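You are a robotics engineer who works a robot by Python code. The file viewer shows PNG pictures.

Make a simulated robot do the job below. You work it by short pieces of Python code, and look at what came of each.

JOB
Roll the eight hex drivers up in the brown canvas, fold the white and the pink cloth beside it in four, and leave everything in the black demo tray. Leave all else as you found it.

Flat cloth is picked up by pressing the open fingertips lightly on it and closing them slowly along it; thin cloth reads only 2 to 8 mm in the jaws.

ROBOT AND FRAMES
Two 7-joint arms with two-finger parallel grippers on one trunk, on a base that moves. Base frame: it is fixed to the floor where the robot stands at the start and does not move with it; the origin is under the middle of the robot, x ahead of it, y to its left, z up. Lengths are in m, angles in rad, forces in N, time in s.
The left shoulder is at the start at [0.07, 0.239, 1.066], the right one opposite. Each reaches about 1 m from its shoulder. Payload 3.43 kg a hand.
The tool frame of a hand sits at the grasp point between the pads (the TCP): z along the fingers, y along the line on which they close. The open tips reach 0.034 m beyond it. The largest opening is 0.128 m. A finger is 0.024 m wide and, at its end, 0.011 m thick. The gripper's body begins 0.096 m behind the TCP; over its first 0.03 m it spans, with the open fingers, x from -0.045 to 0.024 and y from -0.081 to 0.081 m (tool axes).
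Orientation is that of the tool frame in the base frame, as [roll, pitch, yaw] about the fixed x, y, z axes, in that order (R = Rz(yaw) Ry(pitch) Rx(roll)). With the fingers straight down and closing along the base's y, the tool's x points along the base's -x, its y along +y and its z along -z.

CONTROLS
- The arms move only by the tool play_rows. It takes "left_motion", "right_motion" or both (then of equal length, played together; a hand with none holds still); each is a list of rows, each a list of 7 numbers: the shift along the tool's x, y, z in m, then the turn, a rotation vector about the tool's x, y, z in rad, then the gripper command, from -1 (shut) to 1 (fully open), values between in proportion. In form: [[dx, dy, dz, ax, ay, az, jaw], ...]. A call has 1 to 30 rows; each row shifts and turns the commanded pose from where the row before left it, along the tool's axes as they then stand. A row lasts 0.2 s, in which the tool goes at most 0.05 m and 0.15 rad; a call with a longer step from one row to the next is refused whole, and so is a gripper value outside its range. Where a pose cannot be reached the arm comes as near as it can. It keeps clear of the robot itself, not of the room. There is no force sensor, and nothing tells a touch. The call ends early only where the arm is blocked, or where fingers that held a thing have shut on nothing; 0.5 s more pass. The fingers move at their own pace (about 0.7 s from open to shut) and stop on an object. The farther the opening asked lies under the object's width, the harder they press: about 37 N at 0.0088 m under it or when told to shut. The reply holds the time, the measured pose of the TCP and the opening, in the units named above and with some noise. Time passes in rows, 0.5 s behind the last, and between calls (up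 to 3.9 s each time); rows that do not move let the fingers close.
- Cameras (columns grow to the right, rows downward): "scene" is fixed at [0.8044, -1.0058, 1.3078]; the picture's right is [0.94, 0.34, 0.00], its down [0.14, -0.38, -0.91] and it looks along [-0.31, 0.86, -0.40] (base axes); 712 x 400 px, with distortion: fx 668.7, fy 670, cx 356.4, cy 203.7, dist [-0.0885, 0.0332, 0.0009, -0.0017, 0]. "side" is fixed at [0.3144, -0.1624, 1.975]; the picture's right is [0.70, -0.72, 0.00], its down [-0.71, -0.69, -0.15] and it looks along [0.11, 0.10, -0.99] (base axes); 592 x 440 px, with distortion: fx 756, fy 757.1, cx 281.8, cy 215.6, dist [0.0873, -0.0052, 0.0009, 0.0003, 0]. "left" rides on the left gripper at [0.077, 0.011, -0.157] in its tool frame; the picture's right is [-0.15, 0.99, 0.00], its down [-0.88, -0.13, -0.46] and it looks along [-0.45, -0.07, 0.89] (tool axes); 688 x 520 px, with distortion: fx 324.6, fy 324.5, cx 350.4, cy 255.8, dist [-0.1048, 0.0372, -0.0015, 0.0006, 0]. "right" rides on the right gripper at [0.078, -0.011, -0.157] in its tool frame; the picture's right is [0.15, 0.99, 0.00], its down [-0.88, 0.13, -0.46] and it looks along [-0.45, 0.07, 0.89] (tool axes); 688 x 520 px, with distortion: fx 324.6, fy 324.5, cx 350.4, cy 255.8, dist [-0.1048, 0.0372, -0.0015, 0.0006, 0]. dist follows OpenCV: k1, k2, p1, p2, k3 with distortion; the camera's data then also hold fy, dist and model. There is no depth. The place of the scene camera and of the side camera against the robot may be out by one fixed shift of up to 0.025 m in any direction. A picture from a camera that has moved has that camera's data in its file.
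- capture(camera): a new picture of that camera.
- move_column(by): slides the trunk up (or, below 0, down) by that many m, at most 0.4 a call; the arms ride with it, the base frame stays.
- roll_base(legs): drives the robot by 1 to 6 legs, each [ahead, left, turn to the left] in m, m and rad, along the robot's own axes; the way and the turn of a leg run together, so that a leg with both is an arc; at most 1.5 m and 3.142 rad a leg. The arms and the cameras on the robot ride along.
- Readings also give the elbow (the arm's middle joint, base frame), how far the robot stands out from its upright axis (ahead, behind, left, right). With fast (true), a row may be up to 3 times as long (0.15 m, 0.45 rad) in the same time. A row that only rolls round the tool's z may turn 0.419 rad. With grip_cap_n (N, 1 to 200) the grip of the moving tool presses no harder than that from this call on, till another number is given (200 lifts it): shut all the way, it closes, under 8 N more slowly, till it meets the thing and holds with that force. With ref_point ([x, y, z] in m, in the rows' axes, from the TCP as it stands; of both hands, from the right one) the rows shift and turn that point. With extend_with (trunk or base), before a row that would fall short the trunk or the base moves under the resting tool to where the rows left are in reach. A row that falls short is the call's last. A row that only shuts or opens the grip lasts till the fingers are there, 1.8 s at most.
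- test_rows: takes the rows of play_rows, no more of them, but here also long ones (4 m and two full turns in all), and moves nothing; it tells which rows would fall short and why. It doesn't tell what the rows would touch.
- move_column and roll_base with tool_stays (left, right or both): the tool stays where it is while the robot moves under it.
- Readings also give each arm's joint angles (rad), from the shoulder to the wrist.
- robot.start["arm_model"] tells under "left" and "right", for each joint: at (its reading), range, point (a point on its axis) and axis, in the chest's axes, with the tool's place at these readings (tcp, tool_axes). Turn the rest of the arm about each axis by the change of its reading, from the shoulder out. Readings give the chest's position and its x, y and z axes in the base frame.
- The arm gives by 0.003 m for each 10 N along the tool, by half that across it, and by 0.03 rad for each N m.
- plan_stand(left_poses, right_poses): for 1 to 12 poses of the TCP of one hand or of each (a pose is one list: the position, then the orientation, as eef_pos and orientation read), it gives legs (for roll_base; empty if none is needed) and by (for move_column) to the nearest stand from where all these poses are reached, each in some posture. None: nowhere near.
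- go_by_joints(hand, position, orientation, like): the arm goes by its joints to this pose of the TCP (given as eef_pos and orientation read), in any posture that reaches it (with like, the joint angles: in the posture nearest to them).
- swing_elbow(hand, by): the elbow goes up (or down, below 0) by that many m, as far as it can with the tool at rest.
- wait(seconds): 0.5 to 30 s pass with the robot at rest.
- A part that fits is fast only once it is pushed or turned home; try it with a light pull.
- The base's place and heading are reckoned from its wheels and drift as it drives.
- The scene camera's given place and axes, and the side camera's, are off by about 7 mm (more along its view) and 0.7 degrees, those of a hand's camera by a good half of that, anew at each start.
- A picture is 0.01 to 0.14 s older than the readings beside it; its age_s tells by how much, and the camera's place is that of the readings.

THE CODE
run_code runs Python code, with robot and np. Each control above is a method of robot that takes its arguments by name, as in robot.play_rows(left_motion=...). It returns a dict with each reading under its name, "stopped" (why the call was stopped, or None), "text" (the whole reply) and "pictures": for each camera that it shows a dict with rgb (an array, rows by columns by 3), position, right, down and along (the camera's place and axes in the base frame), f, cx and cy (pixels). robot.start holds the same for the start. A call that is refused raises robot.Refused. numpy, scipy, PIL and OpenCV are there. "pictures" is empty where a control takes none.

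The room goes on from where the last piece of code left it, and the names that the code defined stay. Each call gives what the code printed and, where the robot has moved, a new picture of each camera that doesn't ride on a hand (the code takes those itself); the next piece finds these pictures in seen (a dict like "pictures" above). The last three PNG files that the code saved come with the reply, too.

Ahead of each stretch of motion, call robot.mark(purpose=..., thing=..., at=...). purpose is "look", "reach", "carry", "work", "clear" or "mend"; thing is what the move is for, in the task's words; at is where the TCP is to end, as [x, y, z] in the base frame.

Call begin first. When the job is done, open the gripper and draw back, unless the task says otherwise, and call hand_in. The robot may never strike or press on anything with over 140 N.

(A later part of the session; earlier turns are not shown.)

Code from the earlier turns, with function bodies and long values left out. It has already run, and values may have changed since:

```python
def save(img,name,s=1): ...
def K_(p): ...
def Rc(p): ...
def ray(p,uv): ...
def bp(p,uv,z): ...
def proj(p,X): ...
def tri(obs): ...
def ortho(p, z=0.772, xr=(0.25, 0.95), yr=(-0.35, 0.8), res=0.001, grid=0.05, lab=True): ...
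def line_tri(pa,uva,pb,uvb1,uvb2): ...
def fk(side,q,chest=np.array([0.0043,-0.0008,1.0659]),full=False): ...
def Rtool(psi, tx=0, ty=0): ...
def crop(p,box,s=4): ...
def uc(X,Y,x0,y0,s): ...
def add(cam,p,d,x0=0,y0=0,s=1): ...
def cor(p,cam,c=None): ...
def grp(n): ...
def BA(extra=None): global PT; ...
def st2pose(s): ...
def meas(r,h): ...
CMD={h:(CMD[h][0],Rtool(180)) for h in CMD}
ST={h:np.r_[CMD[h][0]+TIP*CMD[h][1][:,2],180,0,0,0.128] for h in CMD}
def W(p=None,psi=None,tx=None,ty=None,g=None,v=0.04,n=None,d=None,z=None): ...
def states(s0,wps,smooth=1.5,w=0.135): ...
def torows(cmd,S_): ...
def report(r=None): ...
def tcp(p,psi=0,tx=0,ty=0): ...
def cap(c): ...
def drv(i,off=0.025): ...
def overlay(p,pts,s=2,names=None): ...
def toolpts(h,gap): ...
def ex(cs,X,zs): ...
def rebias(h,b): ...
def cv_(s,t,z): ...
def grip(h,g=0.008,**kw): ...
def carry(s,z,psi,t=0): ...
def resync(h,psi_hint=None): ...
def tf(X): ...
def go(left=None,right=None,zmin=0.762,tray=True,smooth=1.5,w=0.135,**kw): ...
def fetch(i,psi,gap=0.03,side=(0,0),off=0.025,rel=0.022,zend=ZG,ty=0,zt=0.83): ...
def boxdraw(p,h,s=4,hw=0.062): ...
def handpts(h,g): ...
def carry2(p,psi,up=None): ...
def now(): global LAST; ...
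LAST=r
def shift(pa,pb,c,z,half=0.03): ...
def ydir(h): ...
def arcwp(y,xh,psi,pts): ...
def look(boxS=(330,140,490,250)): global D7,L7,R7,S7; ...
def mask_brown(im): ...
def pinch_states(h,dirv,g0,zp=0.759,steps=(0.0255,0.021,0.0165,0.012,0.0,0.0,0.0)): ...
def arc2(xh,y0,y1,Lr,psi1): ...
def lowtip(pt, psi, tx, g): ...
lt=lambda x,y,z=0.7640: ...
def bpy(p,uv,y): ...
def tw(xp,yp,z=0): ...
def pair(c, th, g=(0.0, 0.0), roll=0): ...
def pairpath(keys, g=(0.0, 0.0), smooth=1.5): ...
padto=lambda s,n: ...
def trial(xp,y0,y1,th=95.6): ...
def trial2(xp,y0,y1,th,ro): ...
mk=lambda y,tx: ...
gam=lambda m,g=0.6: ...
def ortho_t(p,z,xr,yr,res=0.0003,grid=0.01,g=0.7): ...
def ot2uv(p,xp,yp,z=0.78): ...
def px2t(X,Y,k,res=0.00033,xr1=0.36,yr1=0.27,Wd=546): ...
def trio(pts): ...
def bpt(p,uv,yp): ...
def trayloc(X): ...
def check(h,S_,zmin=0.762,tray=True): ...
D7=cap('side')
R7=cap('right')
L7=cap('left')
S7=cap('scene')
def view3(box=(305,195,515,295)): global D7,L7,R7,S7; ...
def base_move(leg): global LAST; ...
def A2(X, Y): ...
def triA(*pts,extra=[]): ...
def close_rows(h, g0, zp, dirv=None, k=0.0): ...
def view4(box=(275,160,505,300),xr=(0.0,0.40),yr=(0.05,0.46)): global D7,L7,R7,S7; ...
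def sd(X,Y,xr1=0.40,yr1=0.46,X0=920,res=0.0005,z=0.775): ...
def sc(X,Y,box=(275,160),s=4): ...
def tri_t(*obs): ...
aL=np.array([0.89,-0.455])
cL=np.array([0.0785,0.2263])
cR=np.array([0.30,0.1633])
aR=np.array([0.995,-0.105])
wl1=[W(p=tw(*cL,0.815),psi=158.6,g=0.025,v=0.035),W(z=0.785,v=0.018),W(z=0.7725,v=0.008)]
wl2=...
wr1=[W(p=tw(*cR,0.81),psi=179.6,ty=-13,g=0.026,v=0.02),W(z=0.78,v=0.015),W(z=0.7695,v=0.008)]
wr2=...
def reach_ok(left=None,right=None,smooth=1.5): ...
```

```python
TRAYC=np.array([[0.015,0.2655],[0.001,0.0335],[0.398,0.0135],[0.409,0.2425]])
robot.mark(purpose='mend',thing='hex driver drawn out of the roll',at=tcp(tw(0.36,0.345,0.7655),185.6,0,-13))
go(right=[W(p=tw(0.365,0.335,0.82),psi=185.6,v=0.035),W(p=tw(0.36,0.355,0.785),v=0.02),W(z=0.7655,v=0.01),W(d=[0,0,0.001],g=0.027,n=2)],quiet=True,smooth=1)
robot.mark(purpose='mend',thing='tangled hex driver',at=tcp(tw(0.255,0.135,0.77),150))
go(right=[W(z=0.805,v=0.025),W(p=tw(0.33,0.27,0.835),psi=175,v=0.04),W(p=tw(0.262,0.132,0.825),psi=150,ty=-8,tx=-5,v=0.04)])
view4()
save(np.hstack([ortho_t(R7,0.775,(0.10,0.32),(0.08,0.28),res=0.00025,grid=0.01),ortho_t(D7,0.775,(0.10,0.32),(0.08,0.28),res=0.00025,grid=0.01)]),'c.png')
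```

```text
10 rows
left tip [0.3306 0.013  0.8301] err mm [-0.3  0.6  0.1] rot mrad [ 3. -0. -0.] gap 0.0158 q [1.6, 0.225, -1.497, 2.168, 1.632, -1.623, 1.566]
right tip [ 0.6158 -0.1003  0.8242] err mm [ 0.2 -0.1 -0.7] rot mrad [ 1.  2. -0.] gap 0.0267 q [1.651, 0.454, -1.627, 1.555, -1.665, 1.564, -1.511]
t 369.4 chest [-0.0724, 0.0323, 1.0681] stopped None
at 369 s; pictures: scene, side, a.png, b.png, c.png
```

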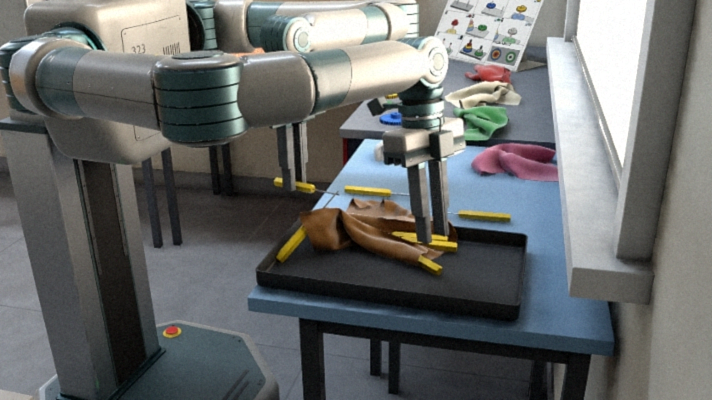

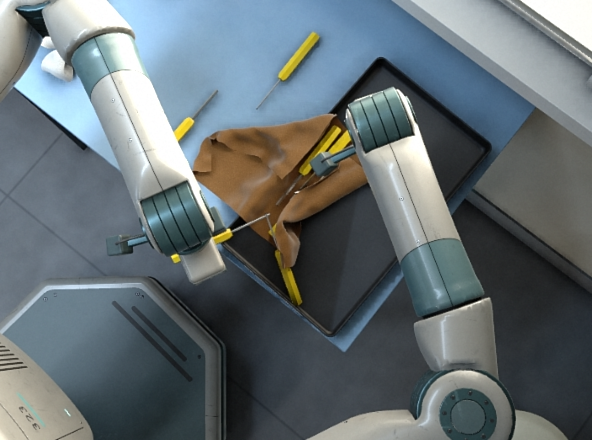

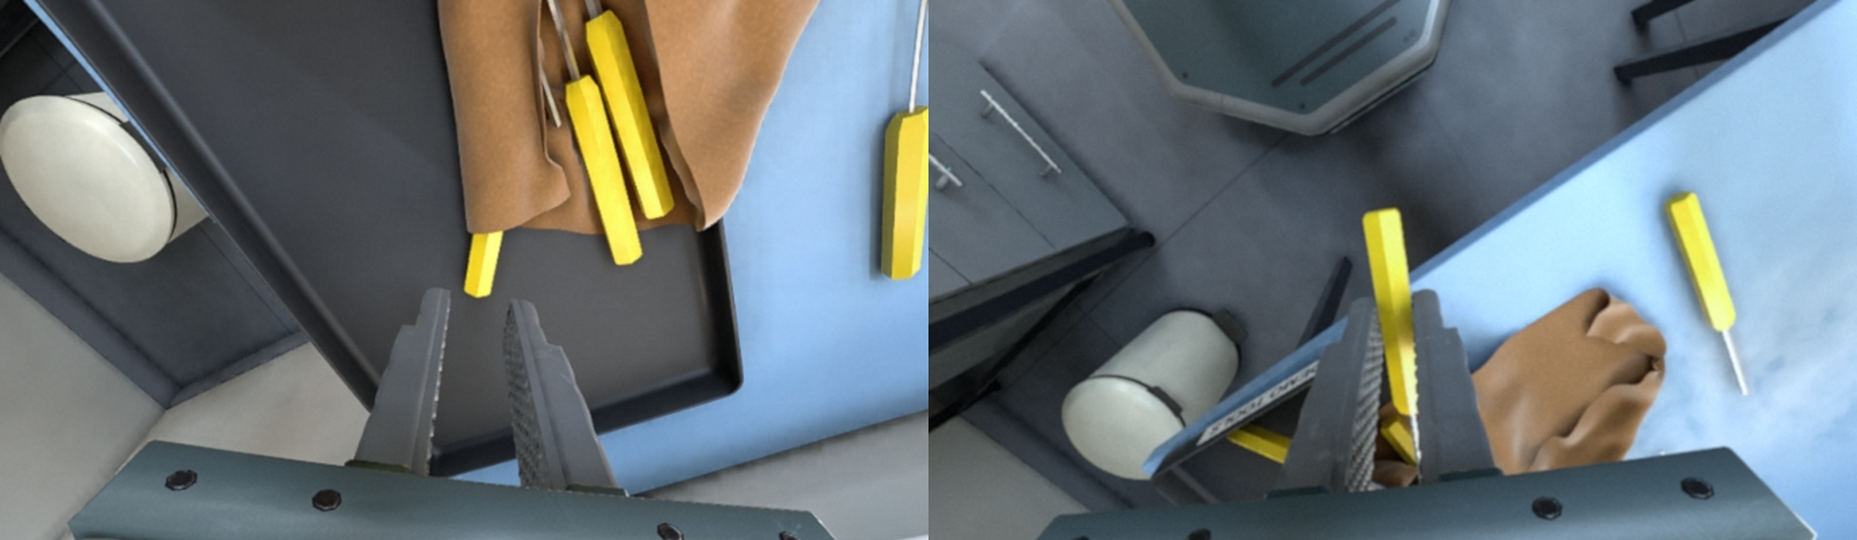

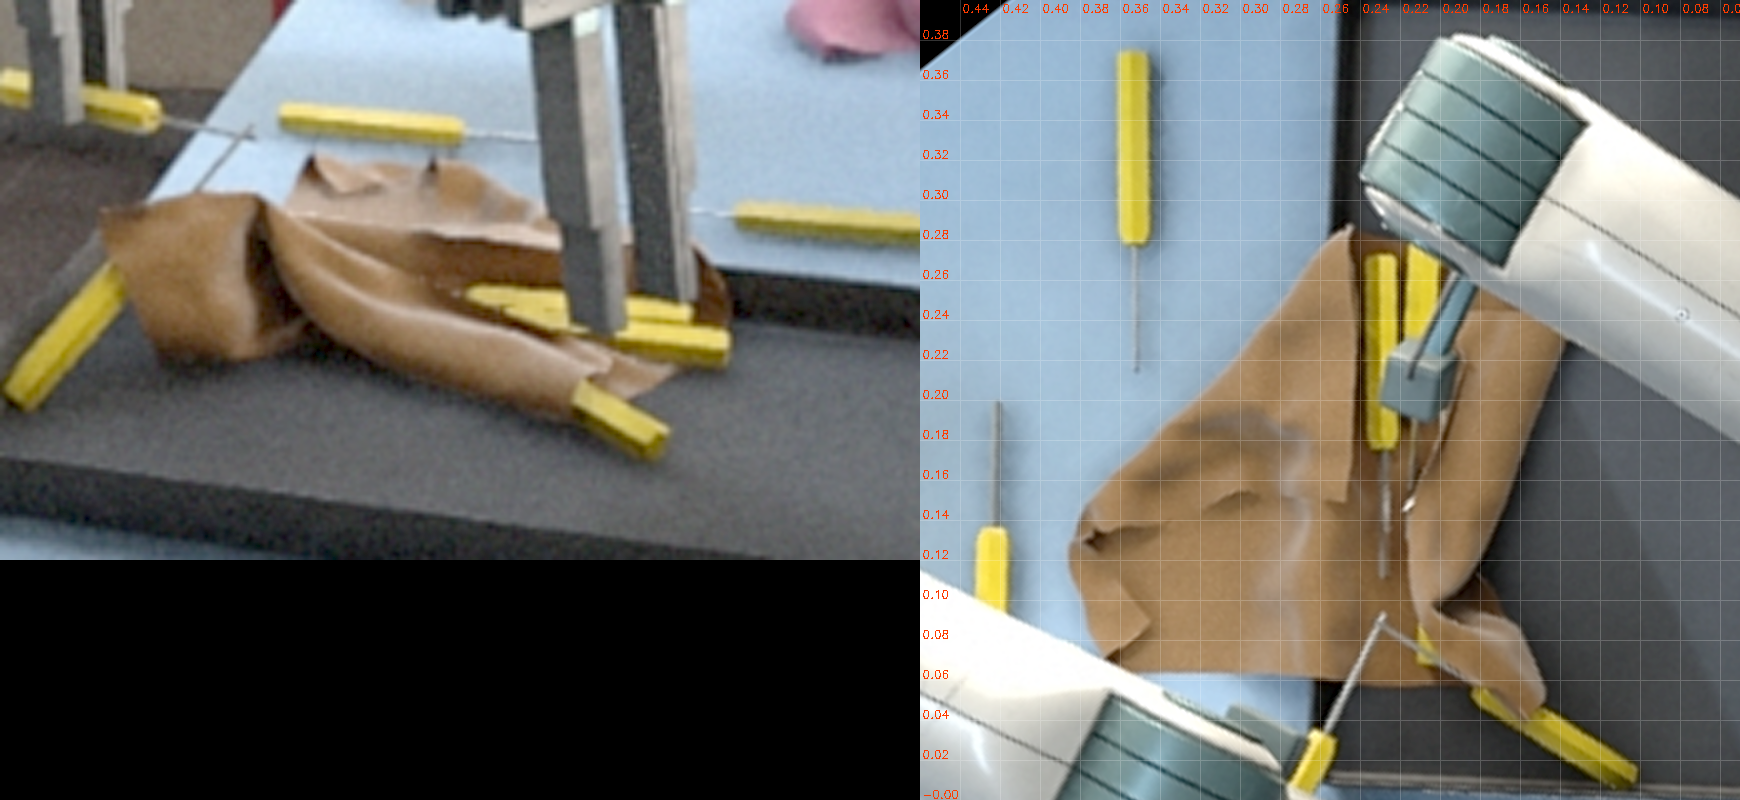

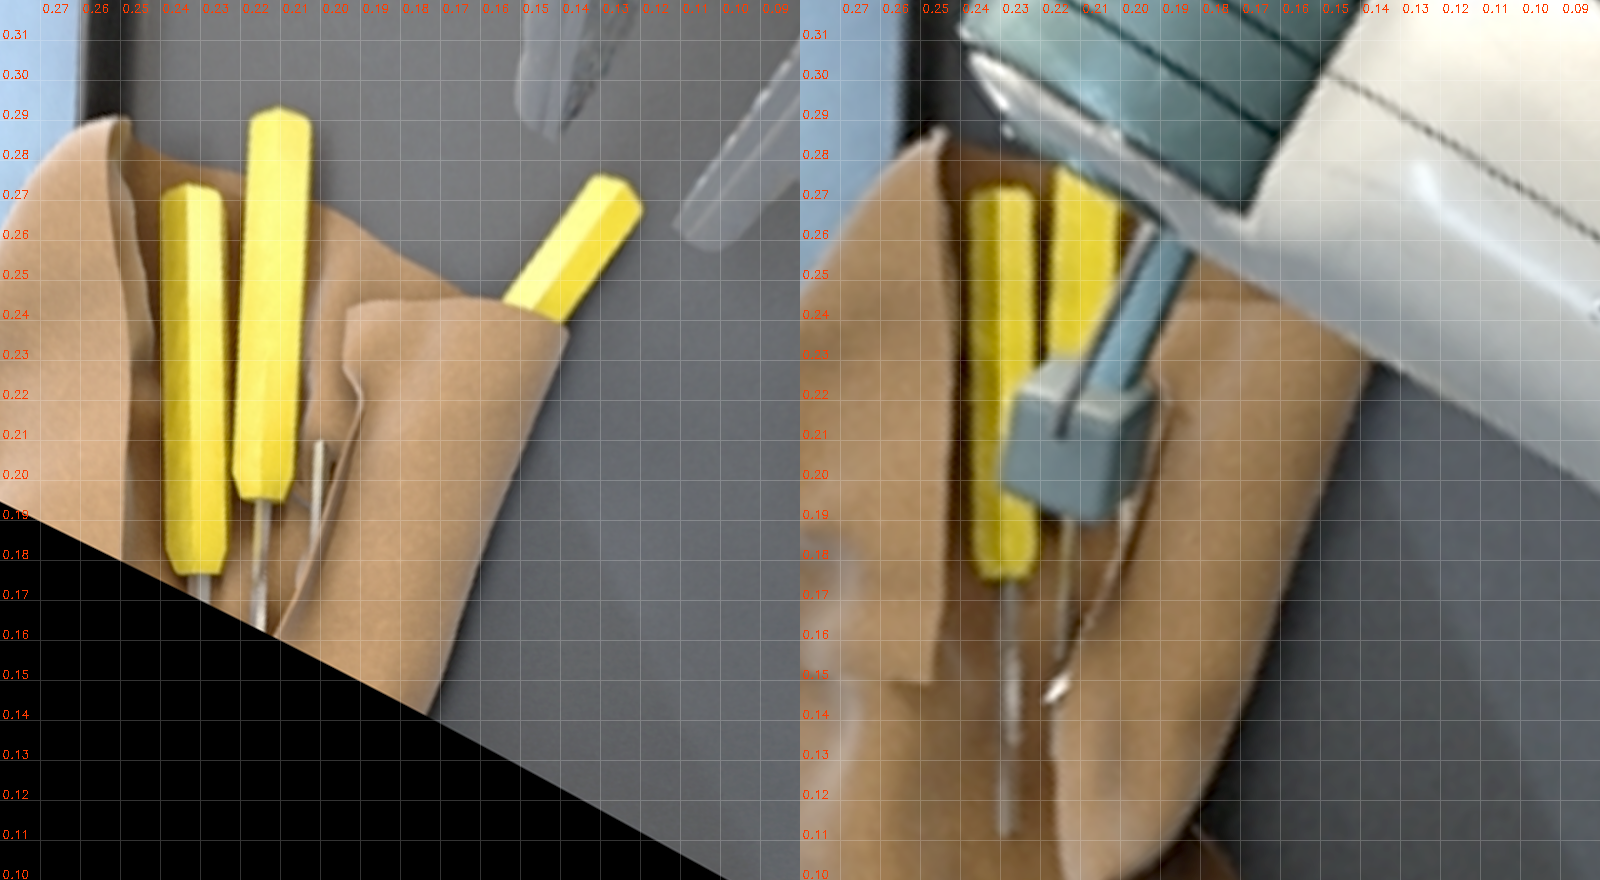

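```python
aB=np.array([0.81,-0.59]); cB=np.array([0.2583,0.1352])
robot.mark(purpose='mend',thing='tangled hex drivers',at=tcp(tw(*cB,0.7695),149.6,-7,-11))
pL=tf(ST['left'][:3])[:2]
go(left=[W(p=tw(*(pL-0.002*aL),0.80),v=0.012),W(p=tw(*(pL-0.025*aL),0.802),v=0.012),W(z=0.82,n=1.5)],right=[W(p=tw(*cB,0.795),psi=149.6,tx=-7,ty=-11,v=0.015),W(z=0.778,v=0.012),W(z=0.7695,v=0.006)],tray=False,quiet=True,zmin=0.765)
g_=grip('right',0.0,tray=False)
wl=[W(p=tw(0.03,0.42,0.825),psi=178,v=0.035),W(p=tw(0.09,0.466,0.80),psi=185.6,v=0.025),W(z=0.775,ty=-3,v=0.015),W(z=0.7635,v=0.008),W(d=[0,0,0.001],g=0.027,n=2)]
wr=[W(p=tw(*(cB+0.04*aB),0.774),v=0.013),W(p=tw(*(cB+0.085*aB),0.785),v=0.015),W(p=tw(*(cB+0.11*aB),0.82),v=0.02)]
go(left=wl,right=wr,tray=False,smooth=1.2)
view4()
```

```text
gap 0.0158
14 rows
left tip [0.4116 0.2168 0.7636] err mm [-0.3  1.4 -0.9] rot mrad [ 1. -0.  2.] gap 0.0271 q [1.475, 0.764, -1.555, 2.222, 1.426, -1.564, 1.552]
right tip [ 0.7071 -0.1528  0.8193] err mm [ 0.5  0.7 -0.7] rot mrad [-3.  2. -4.] gap 0.0158 q [1.634, 0.412, -1.646, 1.237, -1.728, 1.504, -1.77]
t 376.0 chest [-0.0723, 0.0331, 1.0696] stopped None
at 376 s; pictures: scene, side, a.png, b.png
```

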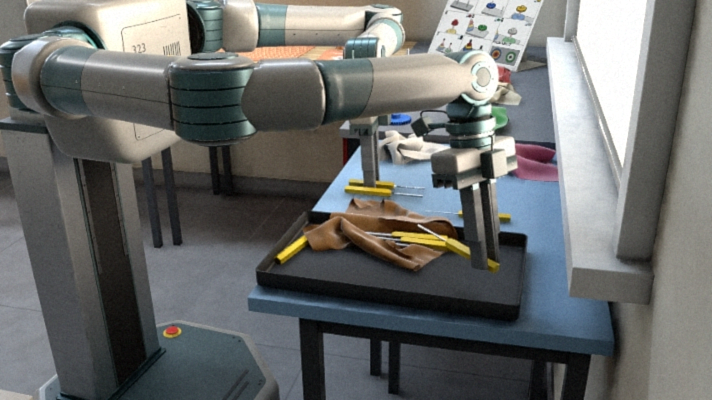

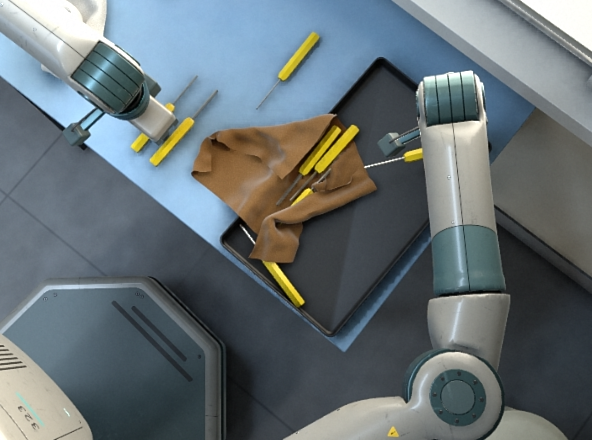

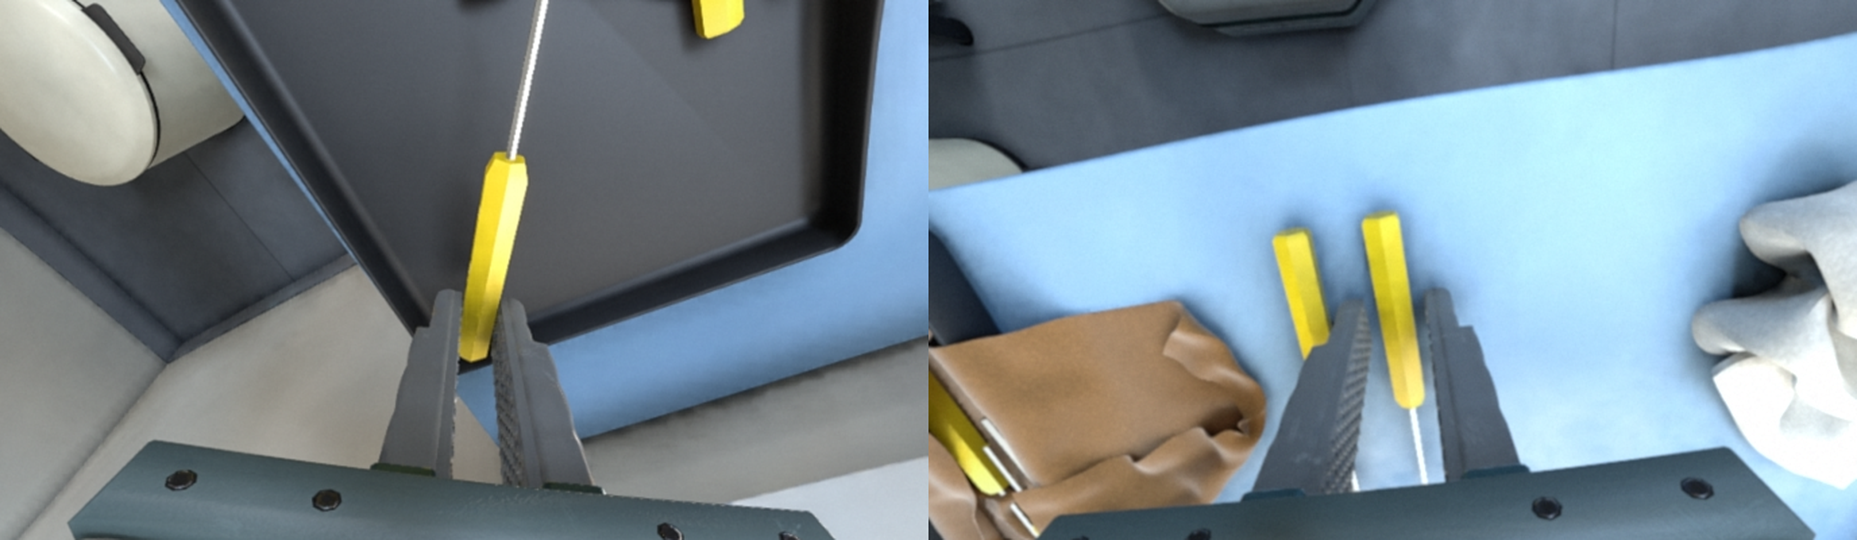

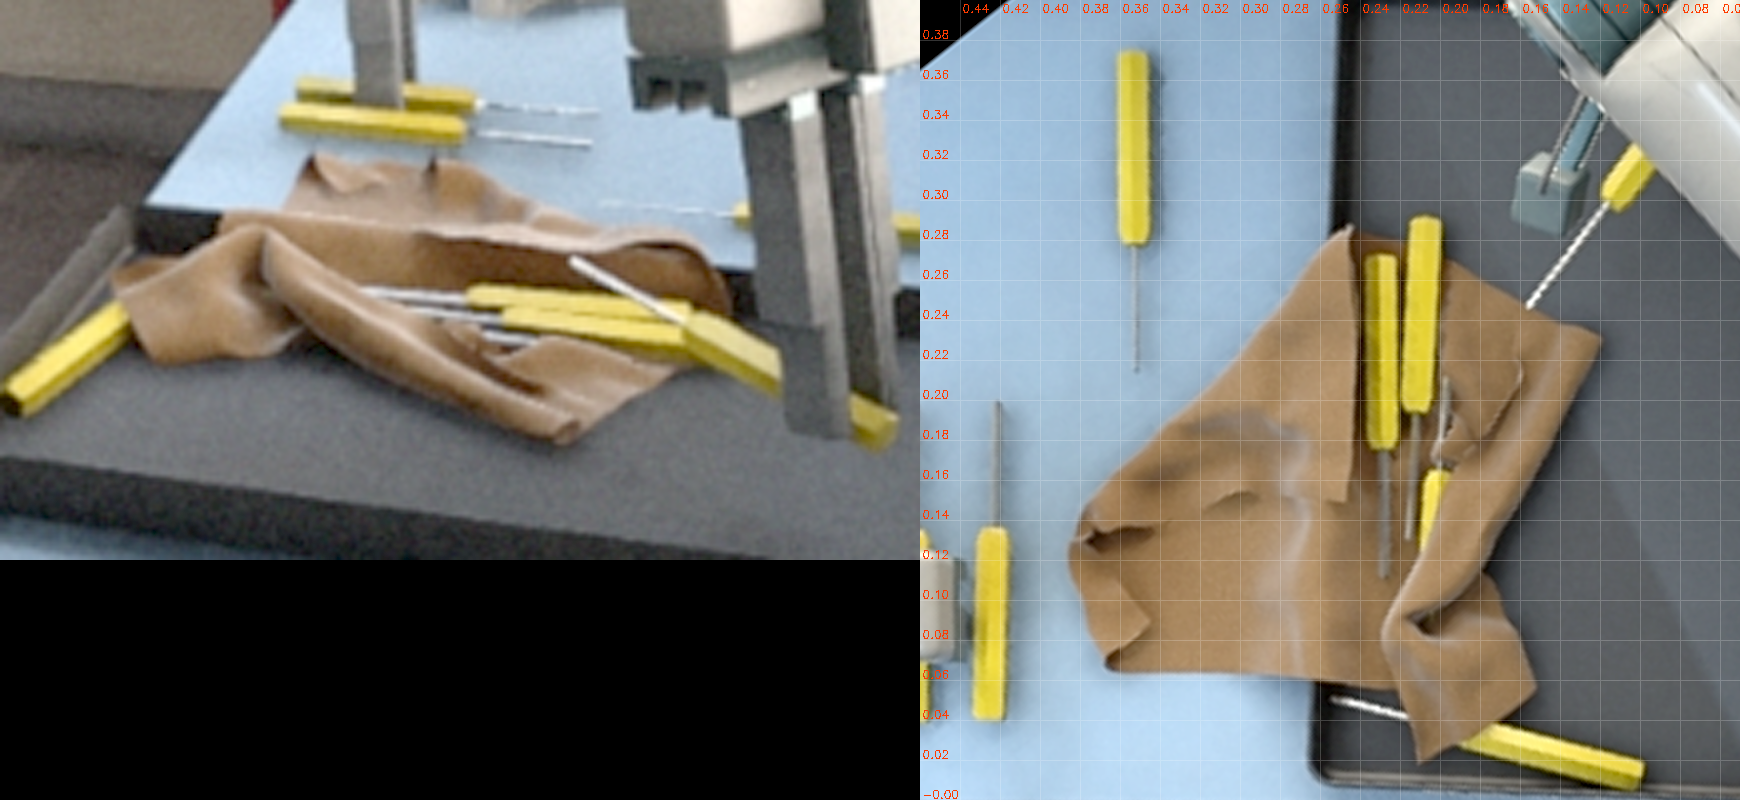

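```python
wr=[W(p=tw(0.36,0.2,0.83),psi=172,tx=0,ty=-13,v=0.04),W(p=tw(0.35,0.385,0.815),psi=185.6,tx=4,v=0.04),W(p=tw(0.35,0.40,0.785),v=0.02),W(z=0.7665,v=0.01),W(d=[0,0,0.001],g=0.027,n=2)]
wr2=[W(z=0.805,v=0.025),W(p=tw(0.31,0.27,0.83),tx=1.3,g=0.024,v=0.04),W(p=tw(0.289,0.21,0.81),psi=183,v=0.03)]
wl=[W(z=0.805,v=0.025),W(p=tw(0.09,0.30,0.845),ty=-6,g=0.036,v=0.035),W(p=tw(0.095,0.217,0.835),psi=172,v=0.025)]
if reach_ok(wl,wr+wr2):
    robot.mark(purpose='mend',thing='hex driver drawn out of the roll',at=tcp(tw(0.35,0.40,0.7665),185.6,4,-13))
    go(left=wl,right=wr+wr2,tray=False,smooth=1.2)
view4()
save(np.hstack([ortho_t(R7,0.775,(0.13,0.32),(0.10,0.28),res=0.00025,grid=0.01),ortho_t(L7,0.785,(0.0,0.19),(0.10,0.28),res=0.00025,grid=0.01)]),'c.png')
```

```text
22 rows left hand would fall short: row 11 (row 11: the arm would meet the other arm; short by 0.012 m and 0.035 rad; another posture of the arm reaches the last pose; with extend_with the robot looks for a place from which the rows are in reach)
right hand would fall short: row 11 (row 11: the arm would meet the other arm; short by 0.007 m and 0.0 rad; another posture of the arm reaches the last pose; with extend_with the robot looks for a place from which the rows are in reach)
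at 376 s; pictures: scene, side, a.png, b.png, c.png
```

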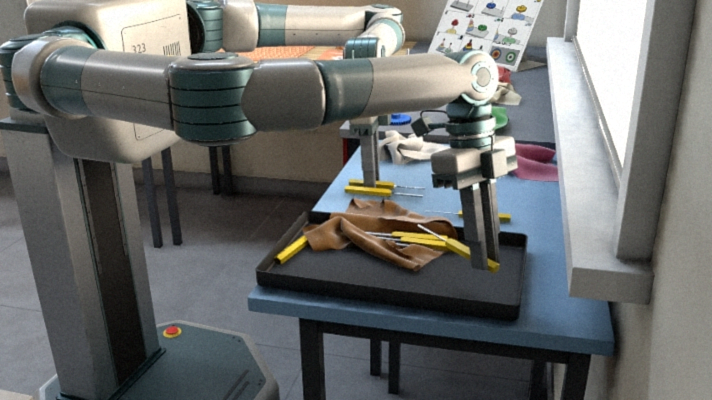

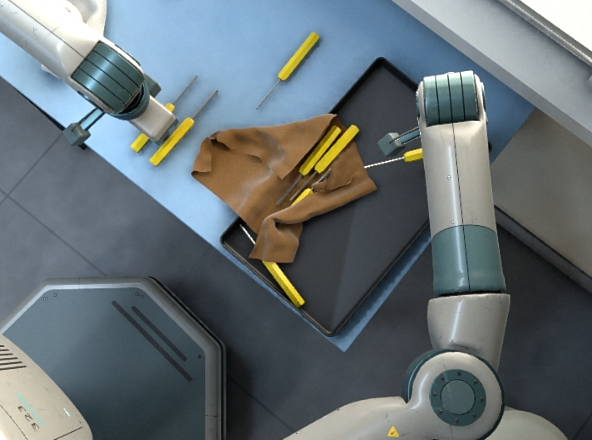

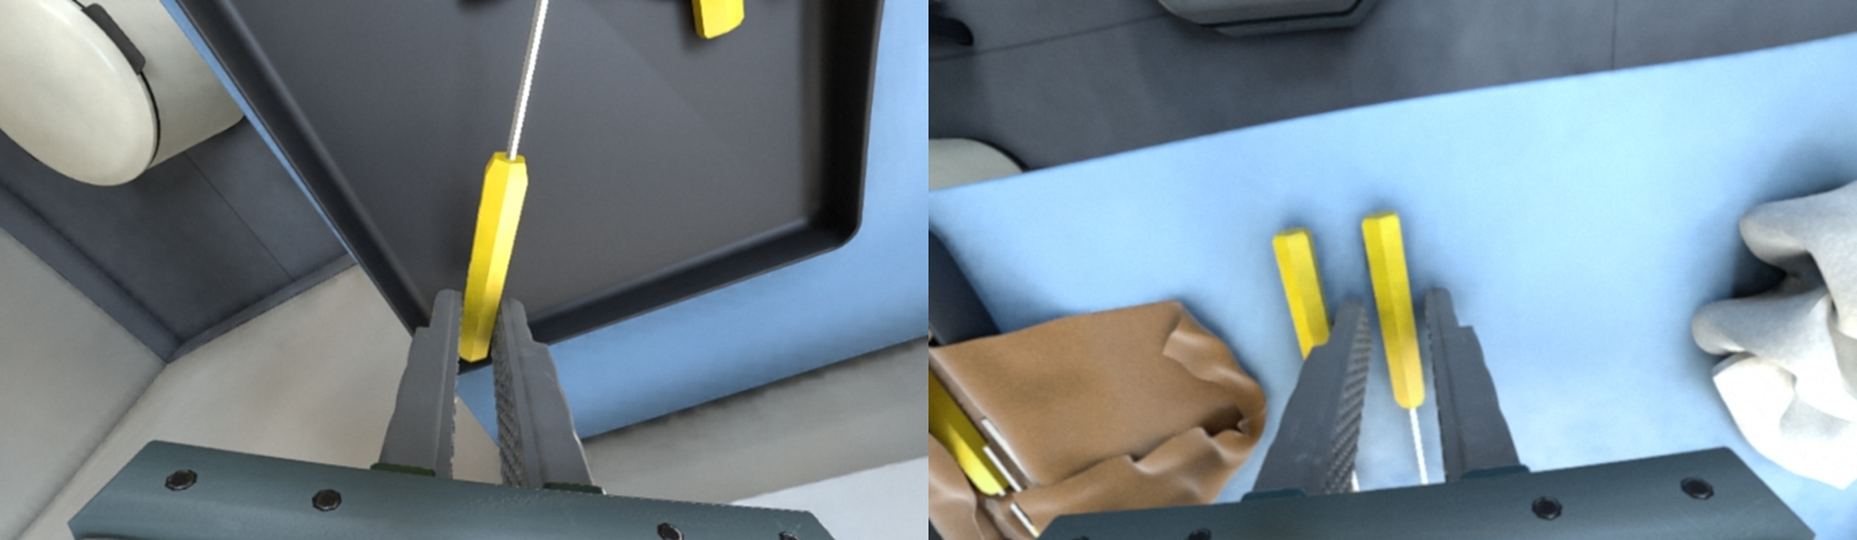

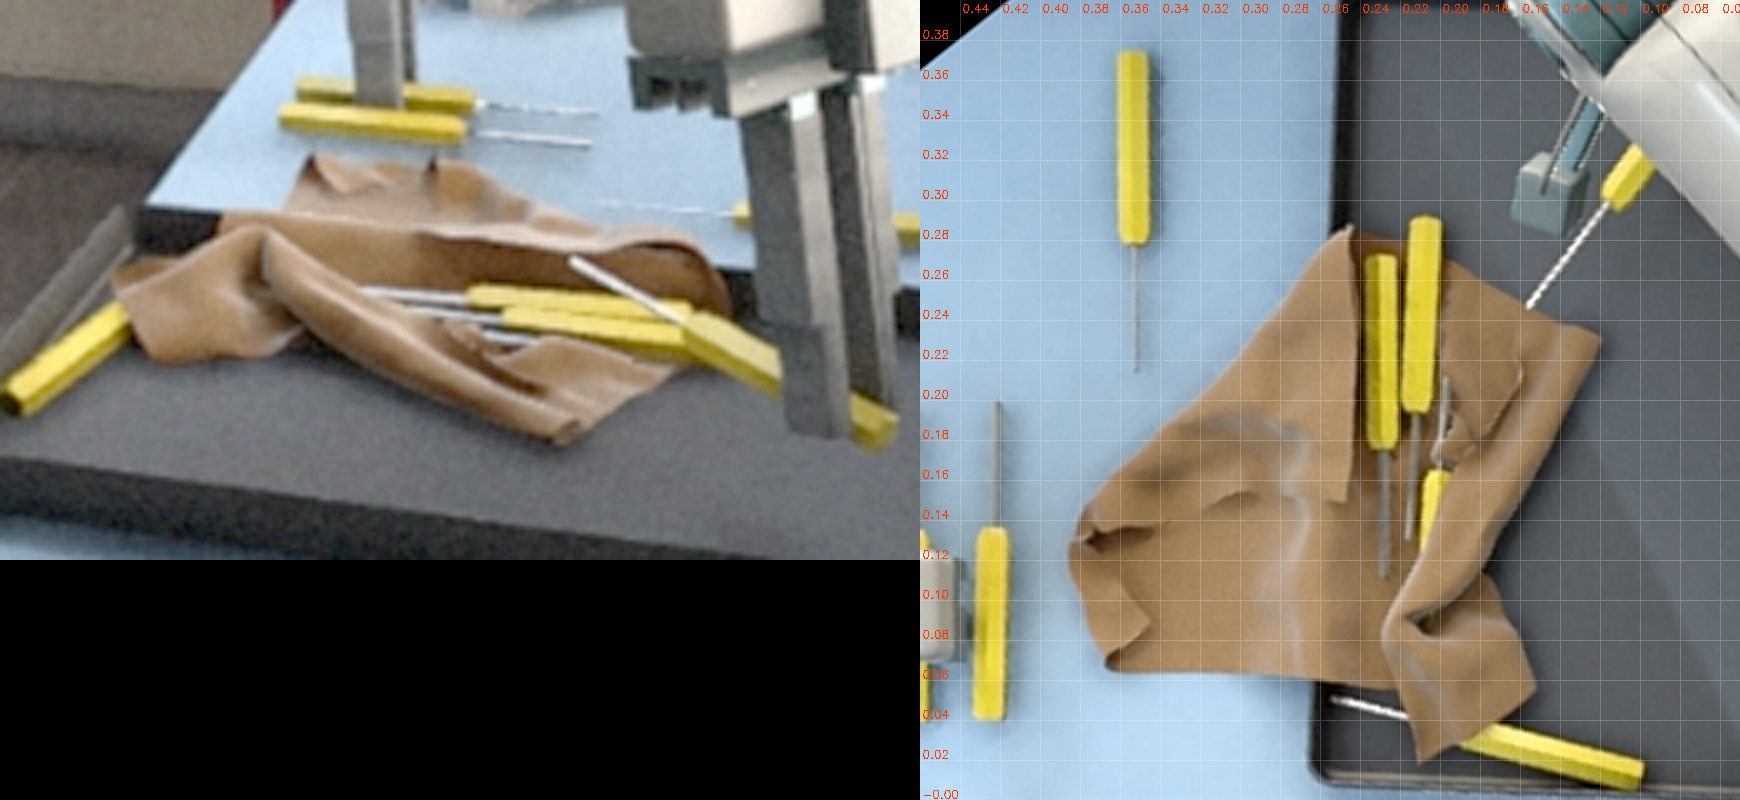

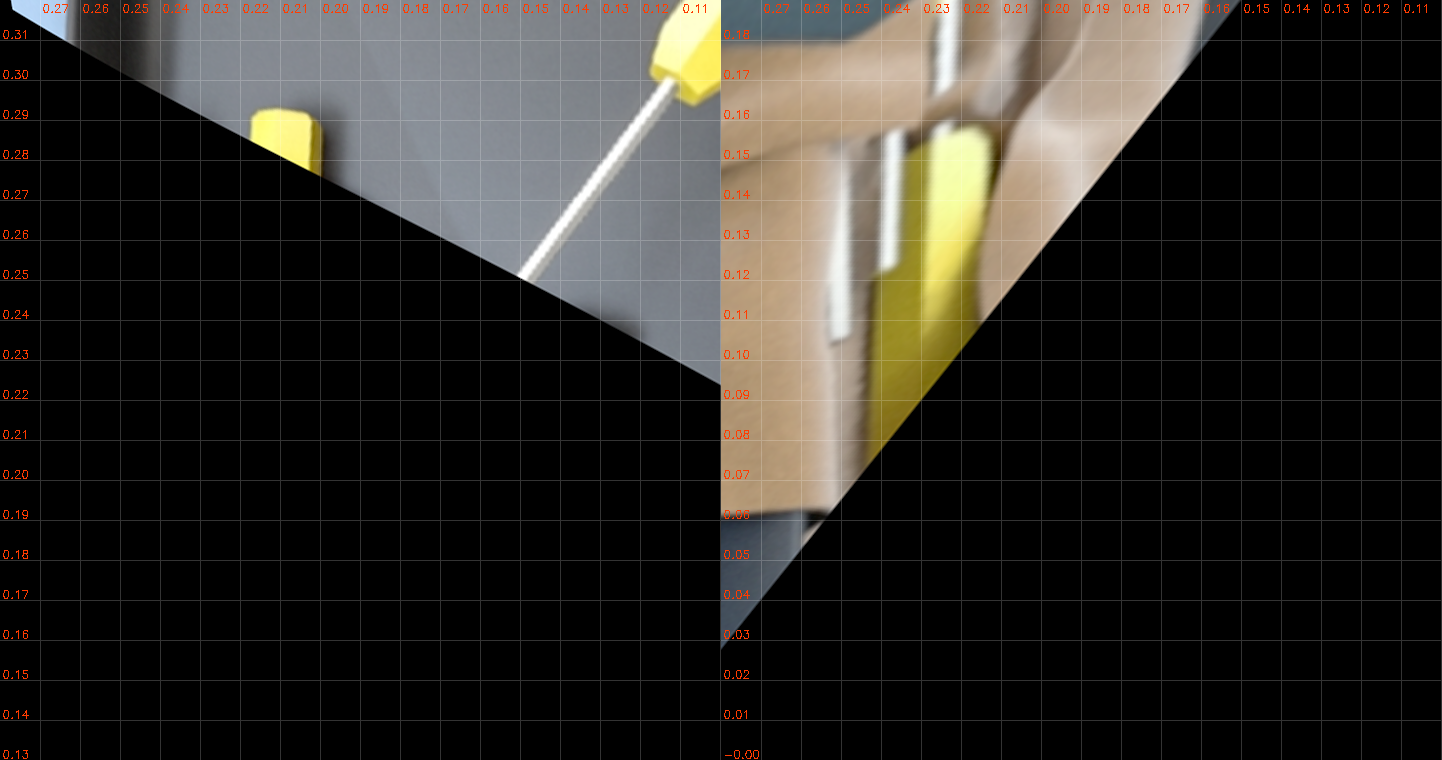

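```python
wl=[W(z=0.81,v=0.025),W(n=13),W(p=tw(0.09,0.30,0.845),ty=-6,g=0.036,v=0.035),W(p=tw(0.095,0.217,0.835),psi=172,v=0.025)]
if reach_ok(wl,wr+wr2):
    robot.mark(purpose='mend',thing='hex driver drawn out of the roll',at=tcp(tw(0.35,0.40,0.7665),185.6,4,-13))
    go(left=wl,right=wr+wr2,tray=False,smooth=1.2)
    R7=cap('right');L7=cap('left');S7=cap('scene');D7=cap('side')
    save(np.hstack([ortho_t(R7,0.775,(0.13,0.32),(0.10,0.28),res=0.00025,grid=0.01),ortho_t(L7,0.785,(0.0,0.19),(0.10,0.28),res=0.00025,grid=0.01)]),'c.png')
```

```text
25 rows
left tip [ 0.4412 -0.0314  0.8354] err mm [-0.   0.7  0.4] rot mrad [-4. -2.  0.] gap 0.036 q [1.611, 0.154, -1.52, 1.859, 1.515, -1.621, 1.559]
right tip [ 0.6347 -0.0197  0.8096] err mm [-0.1  0.3 -0.3] rot mrad [ 1.  5. -3.] gap 0.0241 q [1.616, 0.354, -1.63, 1.517, -1.728, 1.421, -2.005]
t 381.6 chest [-0.0723, 0.0323, 1.0712] stopped None
at 382 s; pictures: scene, side, c.png
```

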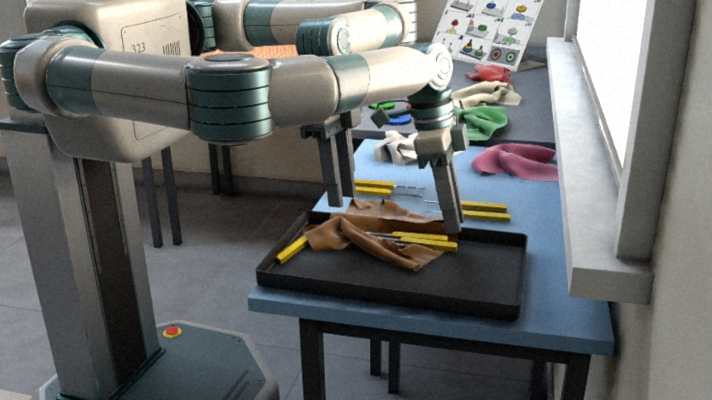

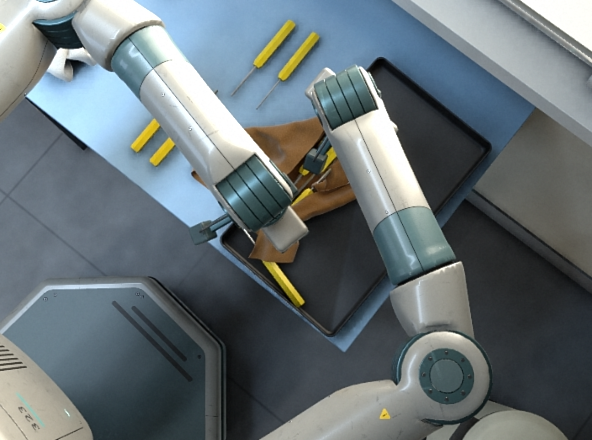

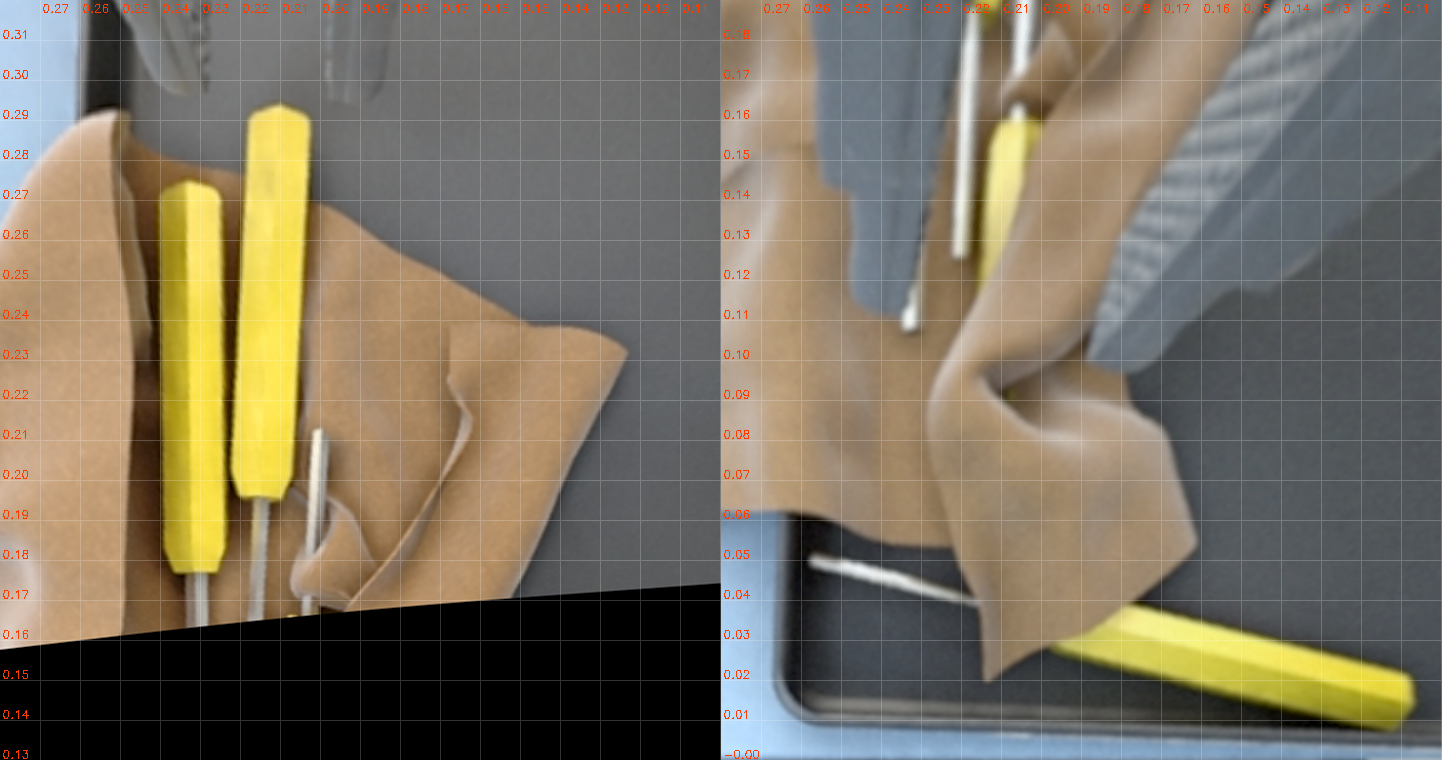

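```python
robot.mark(purpose='mend',thing='inner flap of the brown canvas',at=tcp(tw(0.115,0.10,0.775),170))
go(left=[W(p=tw(0.103,0.213,0.805),psi=165,ty=-3,g=0.034,v=0.02),W(z=0.787,v=0.01),W(d=[0,0,0.0005],g=0.012,n=2),W(d=[0,0,0.0005],g=0.0,n=2)],tray=False,smooth=1)
if LAST['left_finger_gap']>0.0008:
    go(left=[W(p=tw(0.105,0.20,0.815),v=0.015),W(p=tw(0.11,0.15,0.82),psi=175,v=0.02),W(p=tw(0.115,0.115,0.79),psi=183,ty=-6,v=0.018)],right=[W(p=tw(0.29,0.20,0.83),ty=0,v=0.02)],tray=False)
view4()
```

```text
9 rows
left tip [ 0.45   -0.0344  0.7879] err mm [ 0.6  0.9 -0.1] rot mrad [-2.  1. -2.] gap 0.0023 q [1.536, 0.147, -1.56, 1.785, 1.484, -1.581, 1.37]
right tip [ 0.6348 -0.0195  0.8093] err mm [ 0.   0.5 -0.6] rot mrad [ 2.  5. -3.] gap 0.0241 q [1.616, 0.353, -1.63, 1.517, -1.728, 1.421, -2.004]
t 388.9 chest [-0.0722, 0.0322, 1.0712] stopped None
9 rows
left tip [ 0.471  -0.1314  0.7905] err mm [0.  0.3 0.5] rot mrad [-4.  1. -3.] gap 0.0023 q [1.553, -0.079, -1.571, 1.531, 1.445, -1.567, 1.653]
right tip [ 0.6371 -0.0296  0.8294] err mm [ 0.2  0.3 -0.6] rot mrad [-2.  1.  2.] gap 0.0241 q [1.634, 0.284, -1.59, 1.246, -1.504, 1.569, -2.227]
t 391.2 chest [-0.072, 0.0319, 1.0697] stopped None
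at 391 s; pictures: scene, side, a.png, b.png
```

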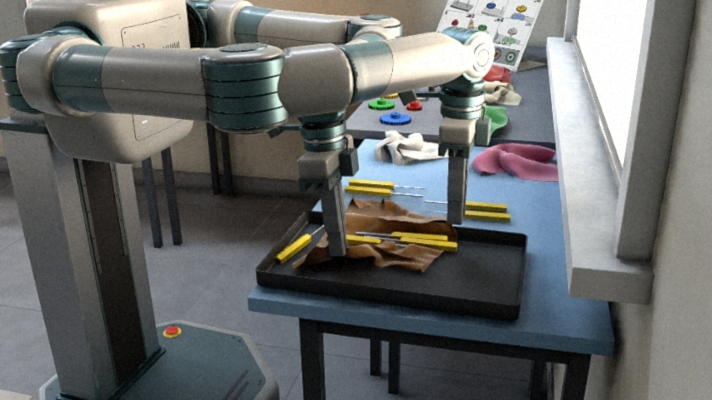

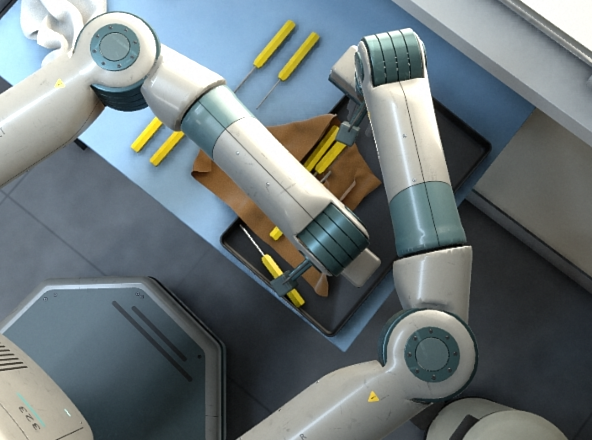

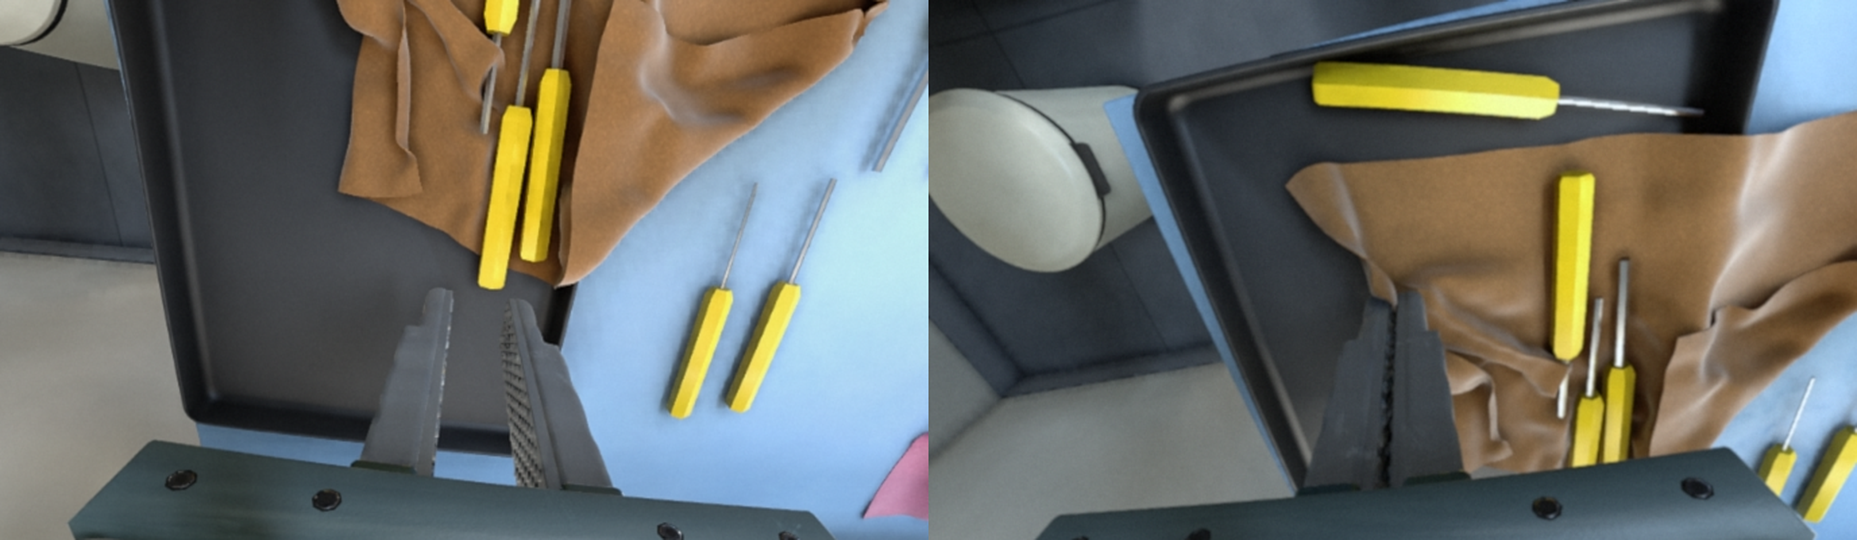

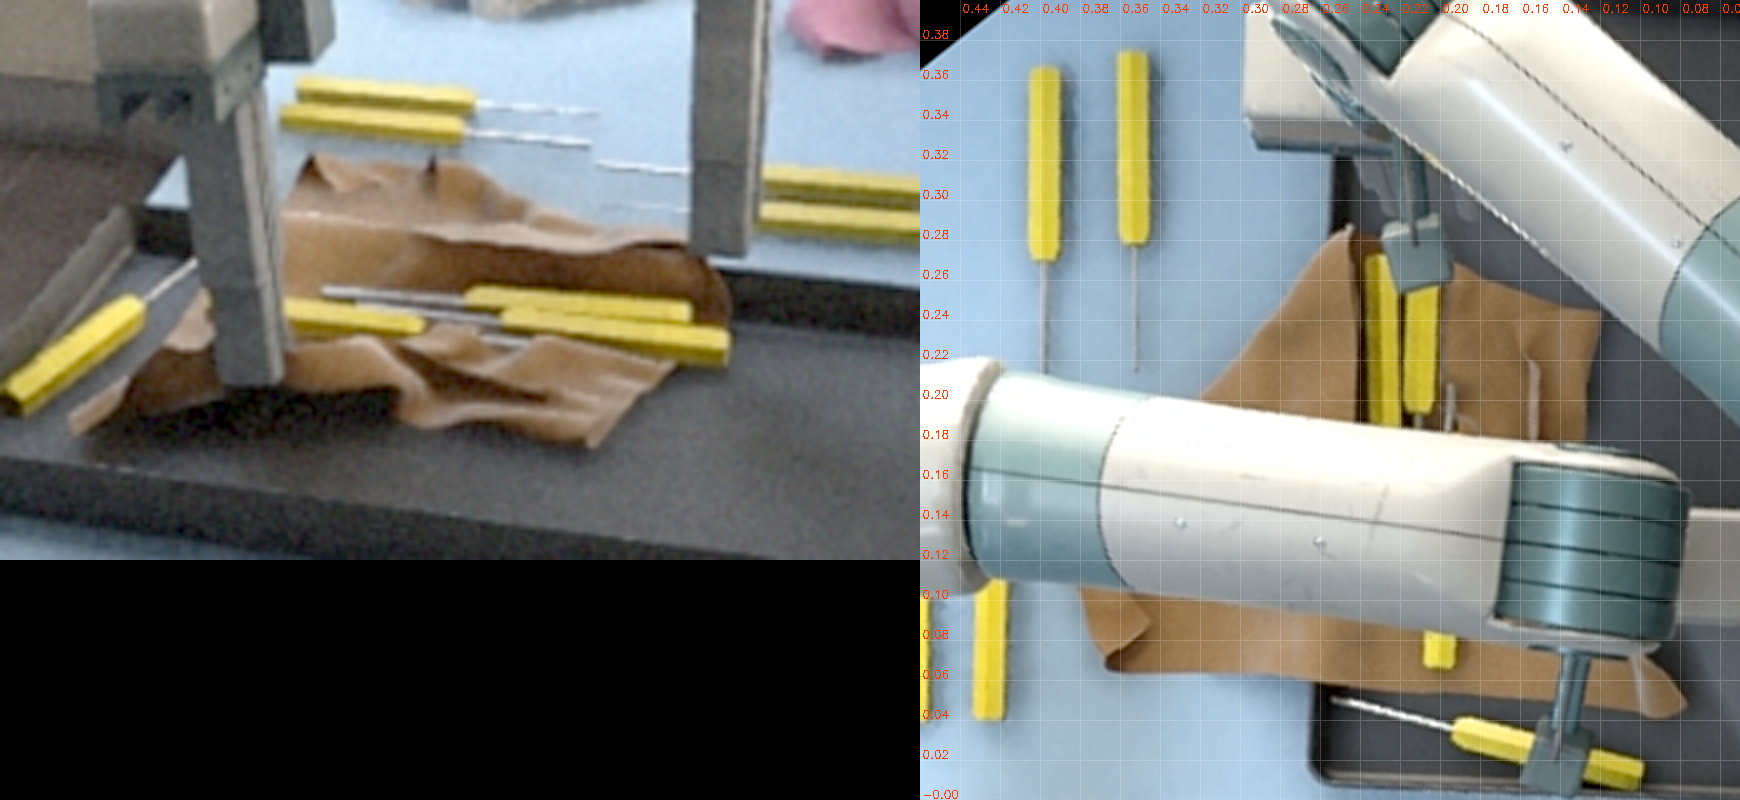

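```python
p4=[tf(bp(L7,A2(*q)[1],0.774)) for q in((1577,176),(1568,356))]; print(p4)
a4=(p4[1]-p4[0])[:2]; a4/=np.linalg.norm(a4); c4=p4[0][:2]+0.03*a4; ps4=185.6+np.degrees(np.arctan2(a4[1],a4[0])); print(c4,ps4)
wl=[W(p=tw(0.115,0.108,0.772),v=0.012),W(d=[0,0,0.001],g=0.025,n=2),W(z=0.80,v=0.02),W(p=tw(*c4,0.81),psi=ps4,ty=-14,v=0.035),W(z=0.78,v=0.018),W(z=0.7705,v=0.007)]
wr=[W(n=5),W(p=tw(0.225,0.181,0.80),ty=12,g=0.0,v=0.025),W(p=tw(0.213,0.180,0.776),ty=14,v=0.012),W(z=0.7662,v=0.005)]
wl2=[W(p=tw(*(c4-0.008*a4),0.782),v=0.008),W(p=tw(*(c4-0.02*a4),0.792),v=0.008),W(p=tw(*(c4-0.07*a4),0.794),v=0.012)]
if reach_ok(wl+wl2,wr):
    robot.mark(purpose='mend',thing='hex driver that pierces the canvas',at=tcp(tw(*c4,0.7705),ps4,0,-14))
    go(left=wl,right=wr,tray=False,zmin=0.76,smooth=1.2)
    if grip('left',0.0,tray=False)>0.01: go(left=wl2,tray=False)
    R7=cap('right');L7=cap('left');S7=cap('scene')
    save(np.hstack([R7['rgb'][:400],L7['rgb'][:400]]),'a.png',1.0)
```

```text
[array([0.0689, 0.203 , 0.774 ]), array([0.1637, 0.1995, 0.774 ])]
[0.0989 0.2019] 183.49632142911955
14 rows
left tip [ 0.4465 -0.0458  0.7702] err mm [-0.1  0.8 -0.3] rot mrad [ 0. -2. -2.] gap 0.0248 q [1.545, 0.112, -1.648, 1.913, 1.274, -1.56, 1.868]
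right tip [ 0.5622 -0.0568  0.7679] err mm [-0.   0.4  1.7] rot mrad [ 1. -2. -3.] gap 0.0 q [1.525, 0.354, -1.599, 1.323, -1.391, 1.634, -2.217]
t 394.7 chest [-0.0728, 0.0321, 1.0713] stopped None
gap 0.0158
10 rows
left tip [ 0.3767 -0.0503  0.7949] err mm [-0.   0.6  0.9] rot mrad [ 0. -2. -4.] gap 0.0158 q [1.567, 0.063, -1.606, 2.08, 1.323, -1.646, 2.066]
right tip [ 0.5622 -0.0567  0.7679] err mm [-0.   0.5  1.7] rot mrad [ 1. -2. -3.] gap 0.0 q [1.525, 0.354, -1.599, 1.321, -1.391, 1.634, -2.217]
t 397.7 chest [-0.073, 0.0321, 1.0712] stopped None
at 398 s; pictures: scene, side, a.png
```

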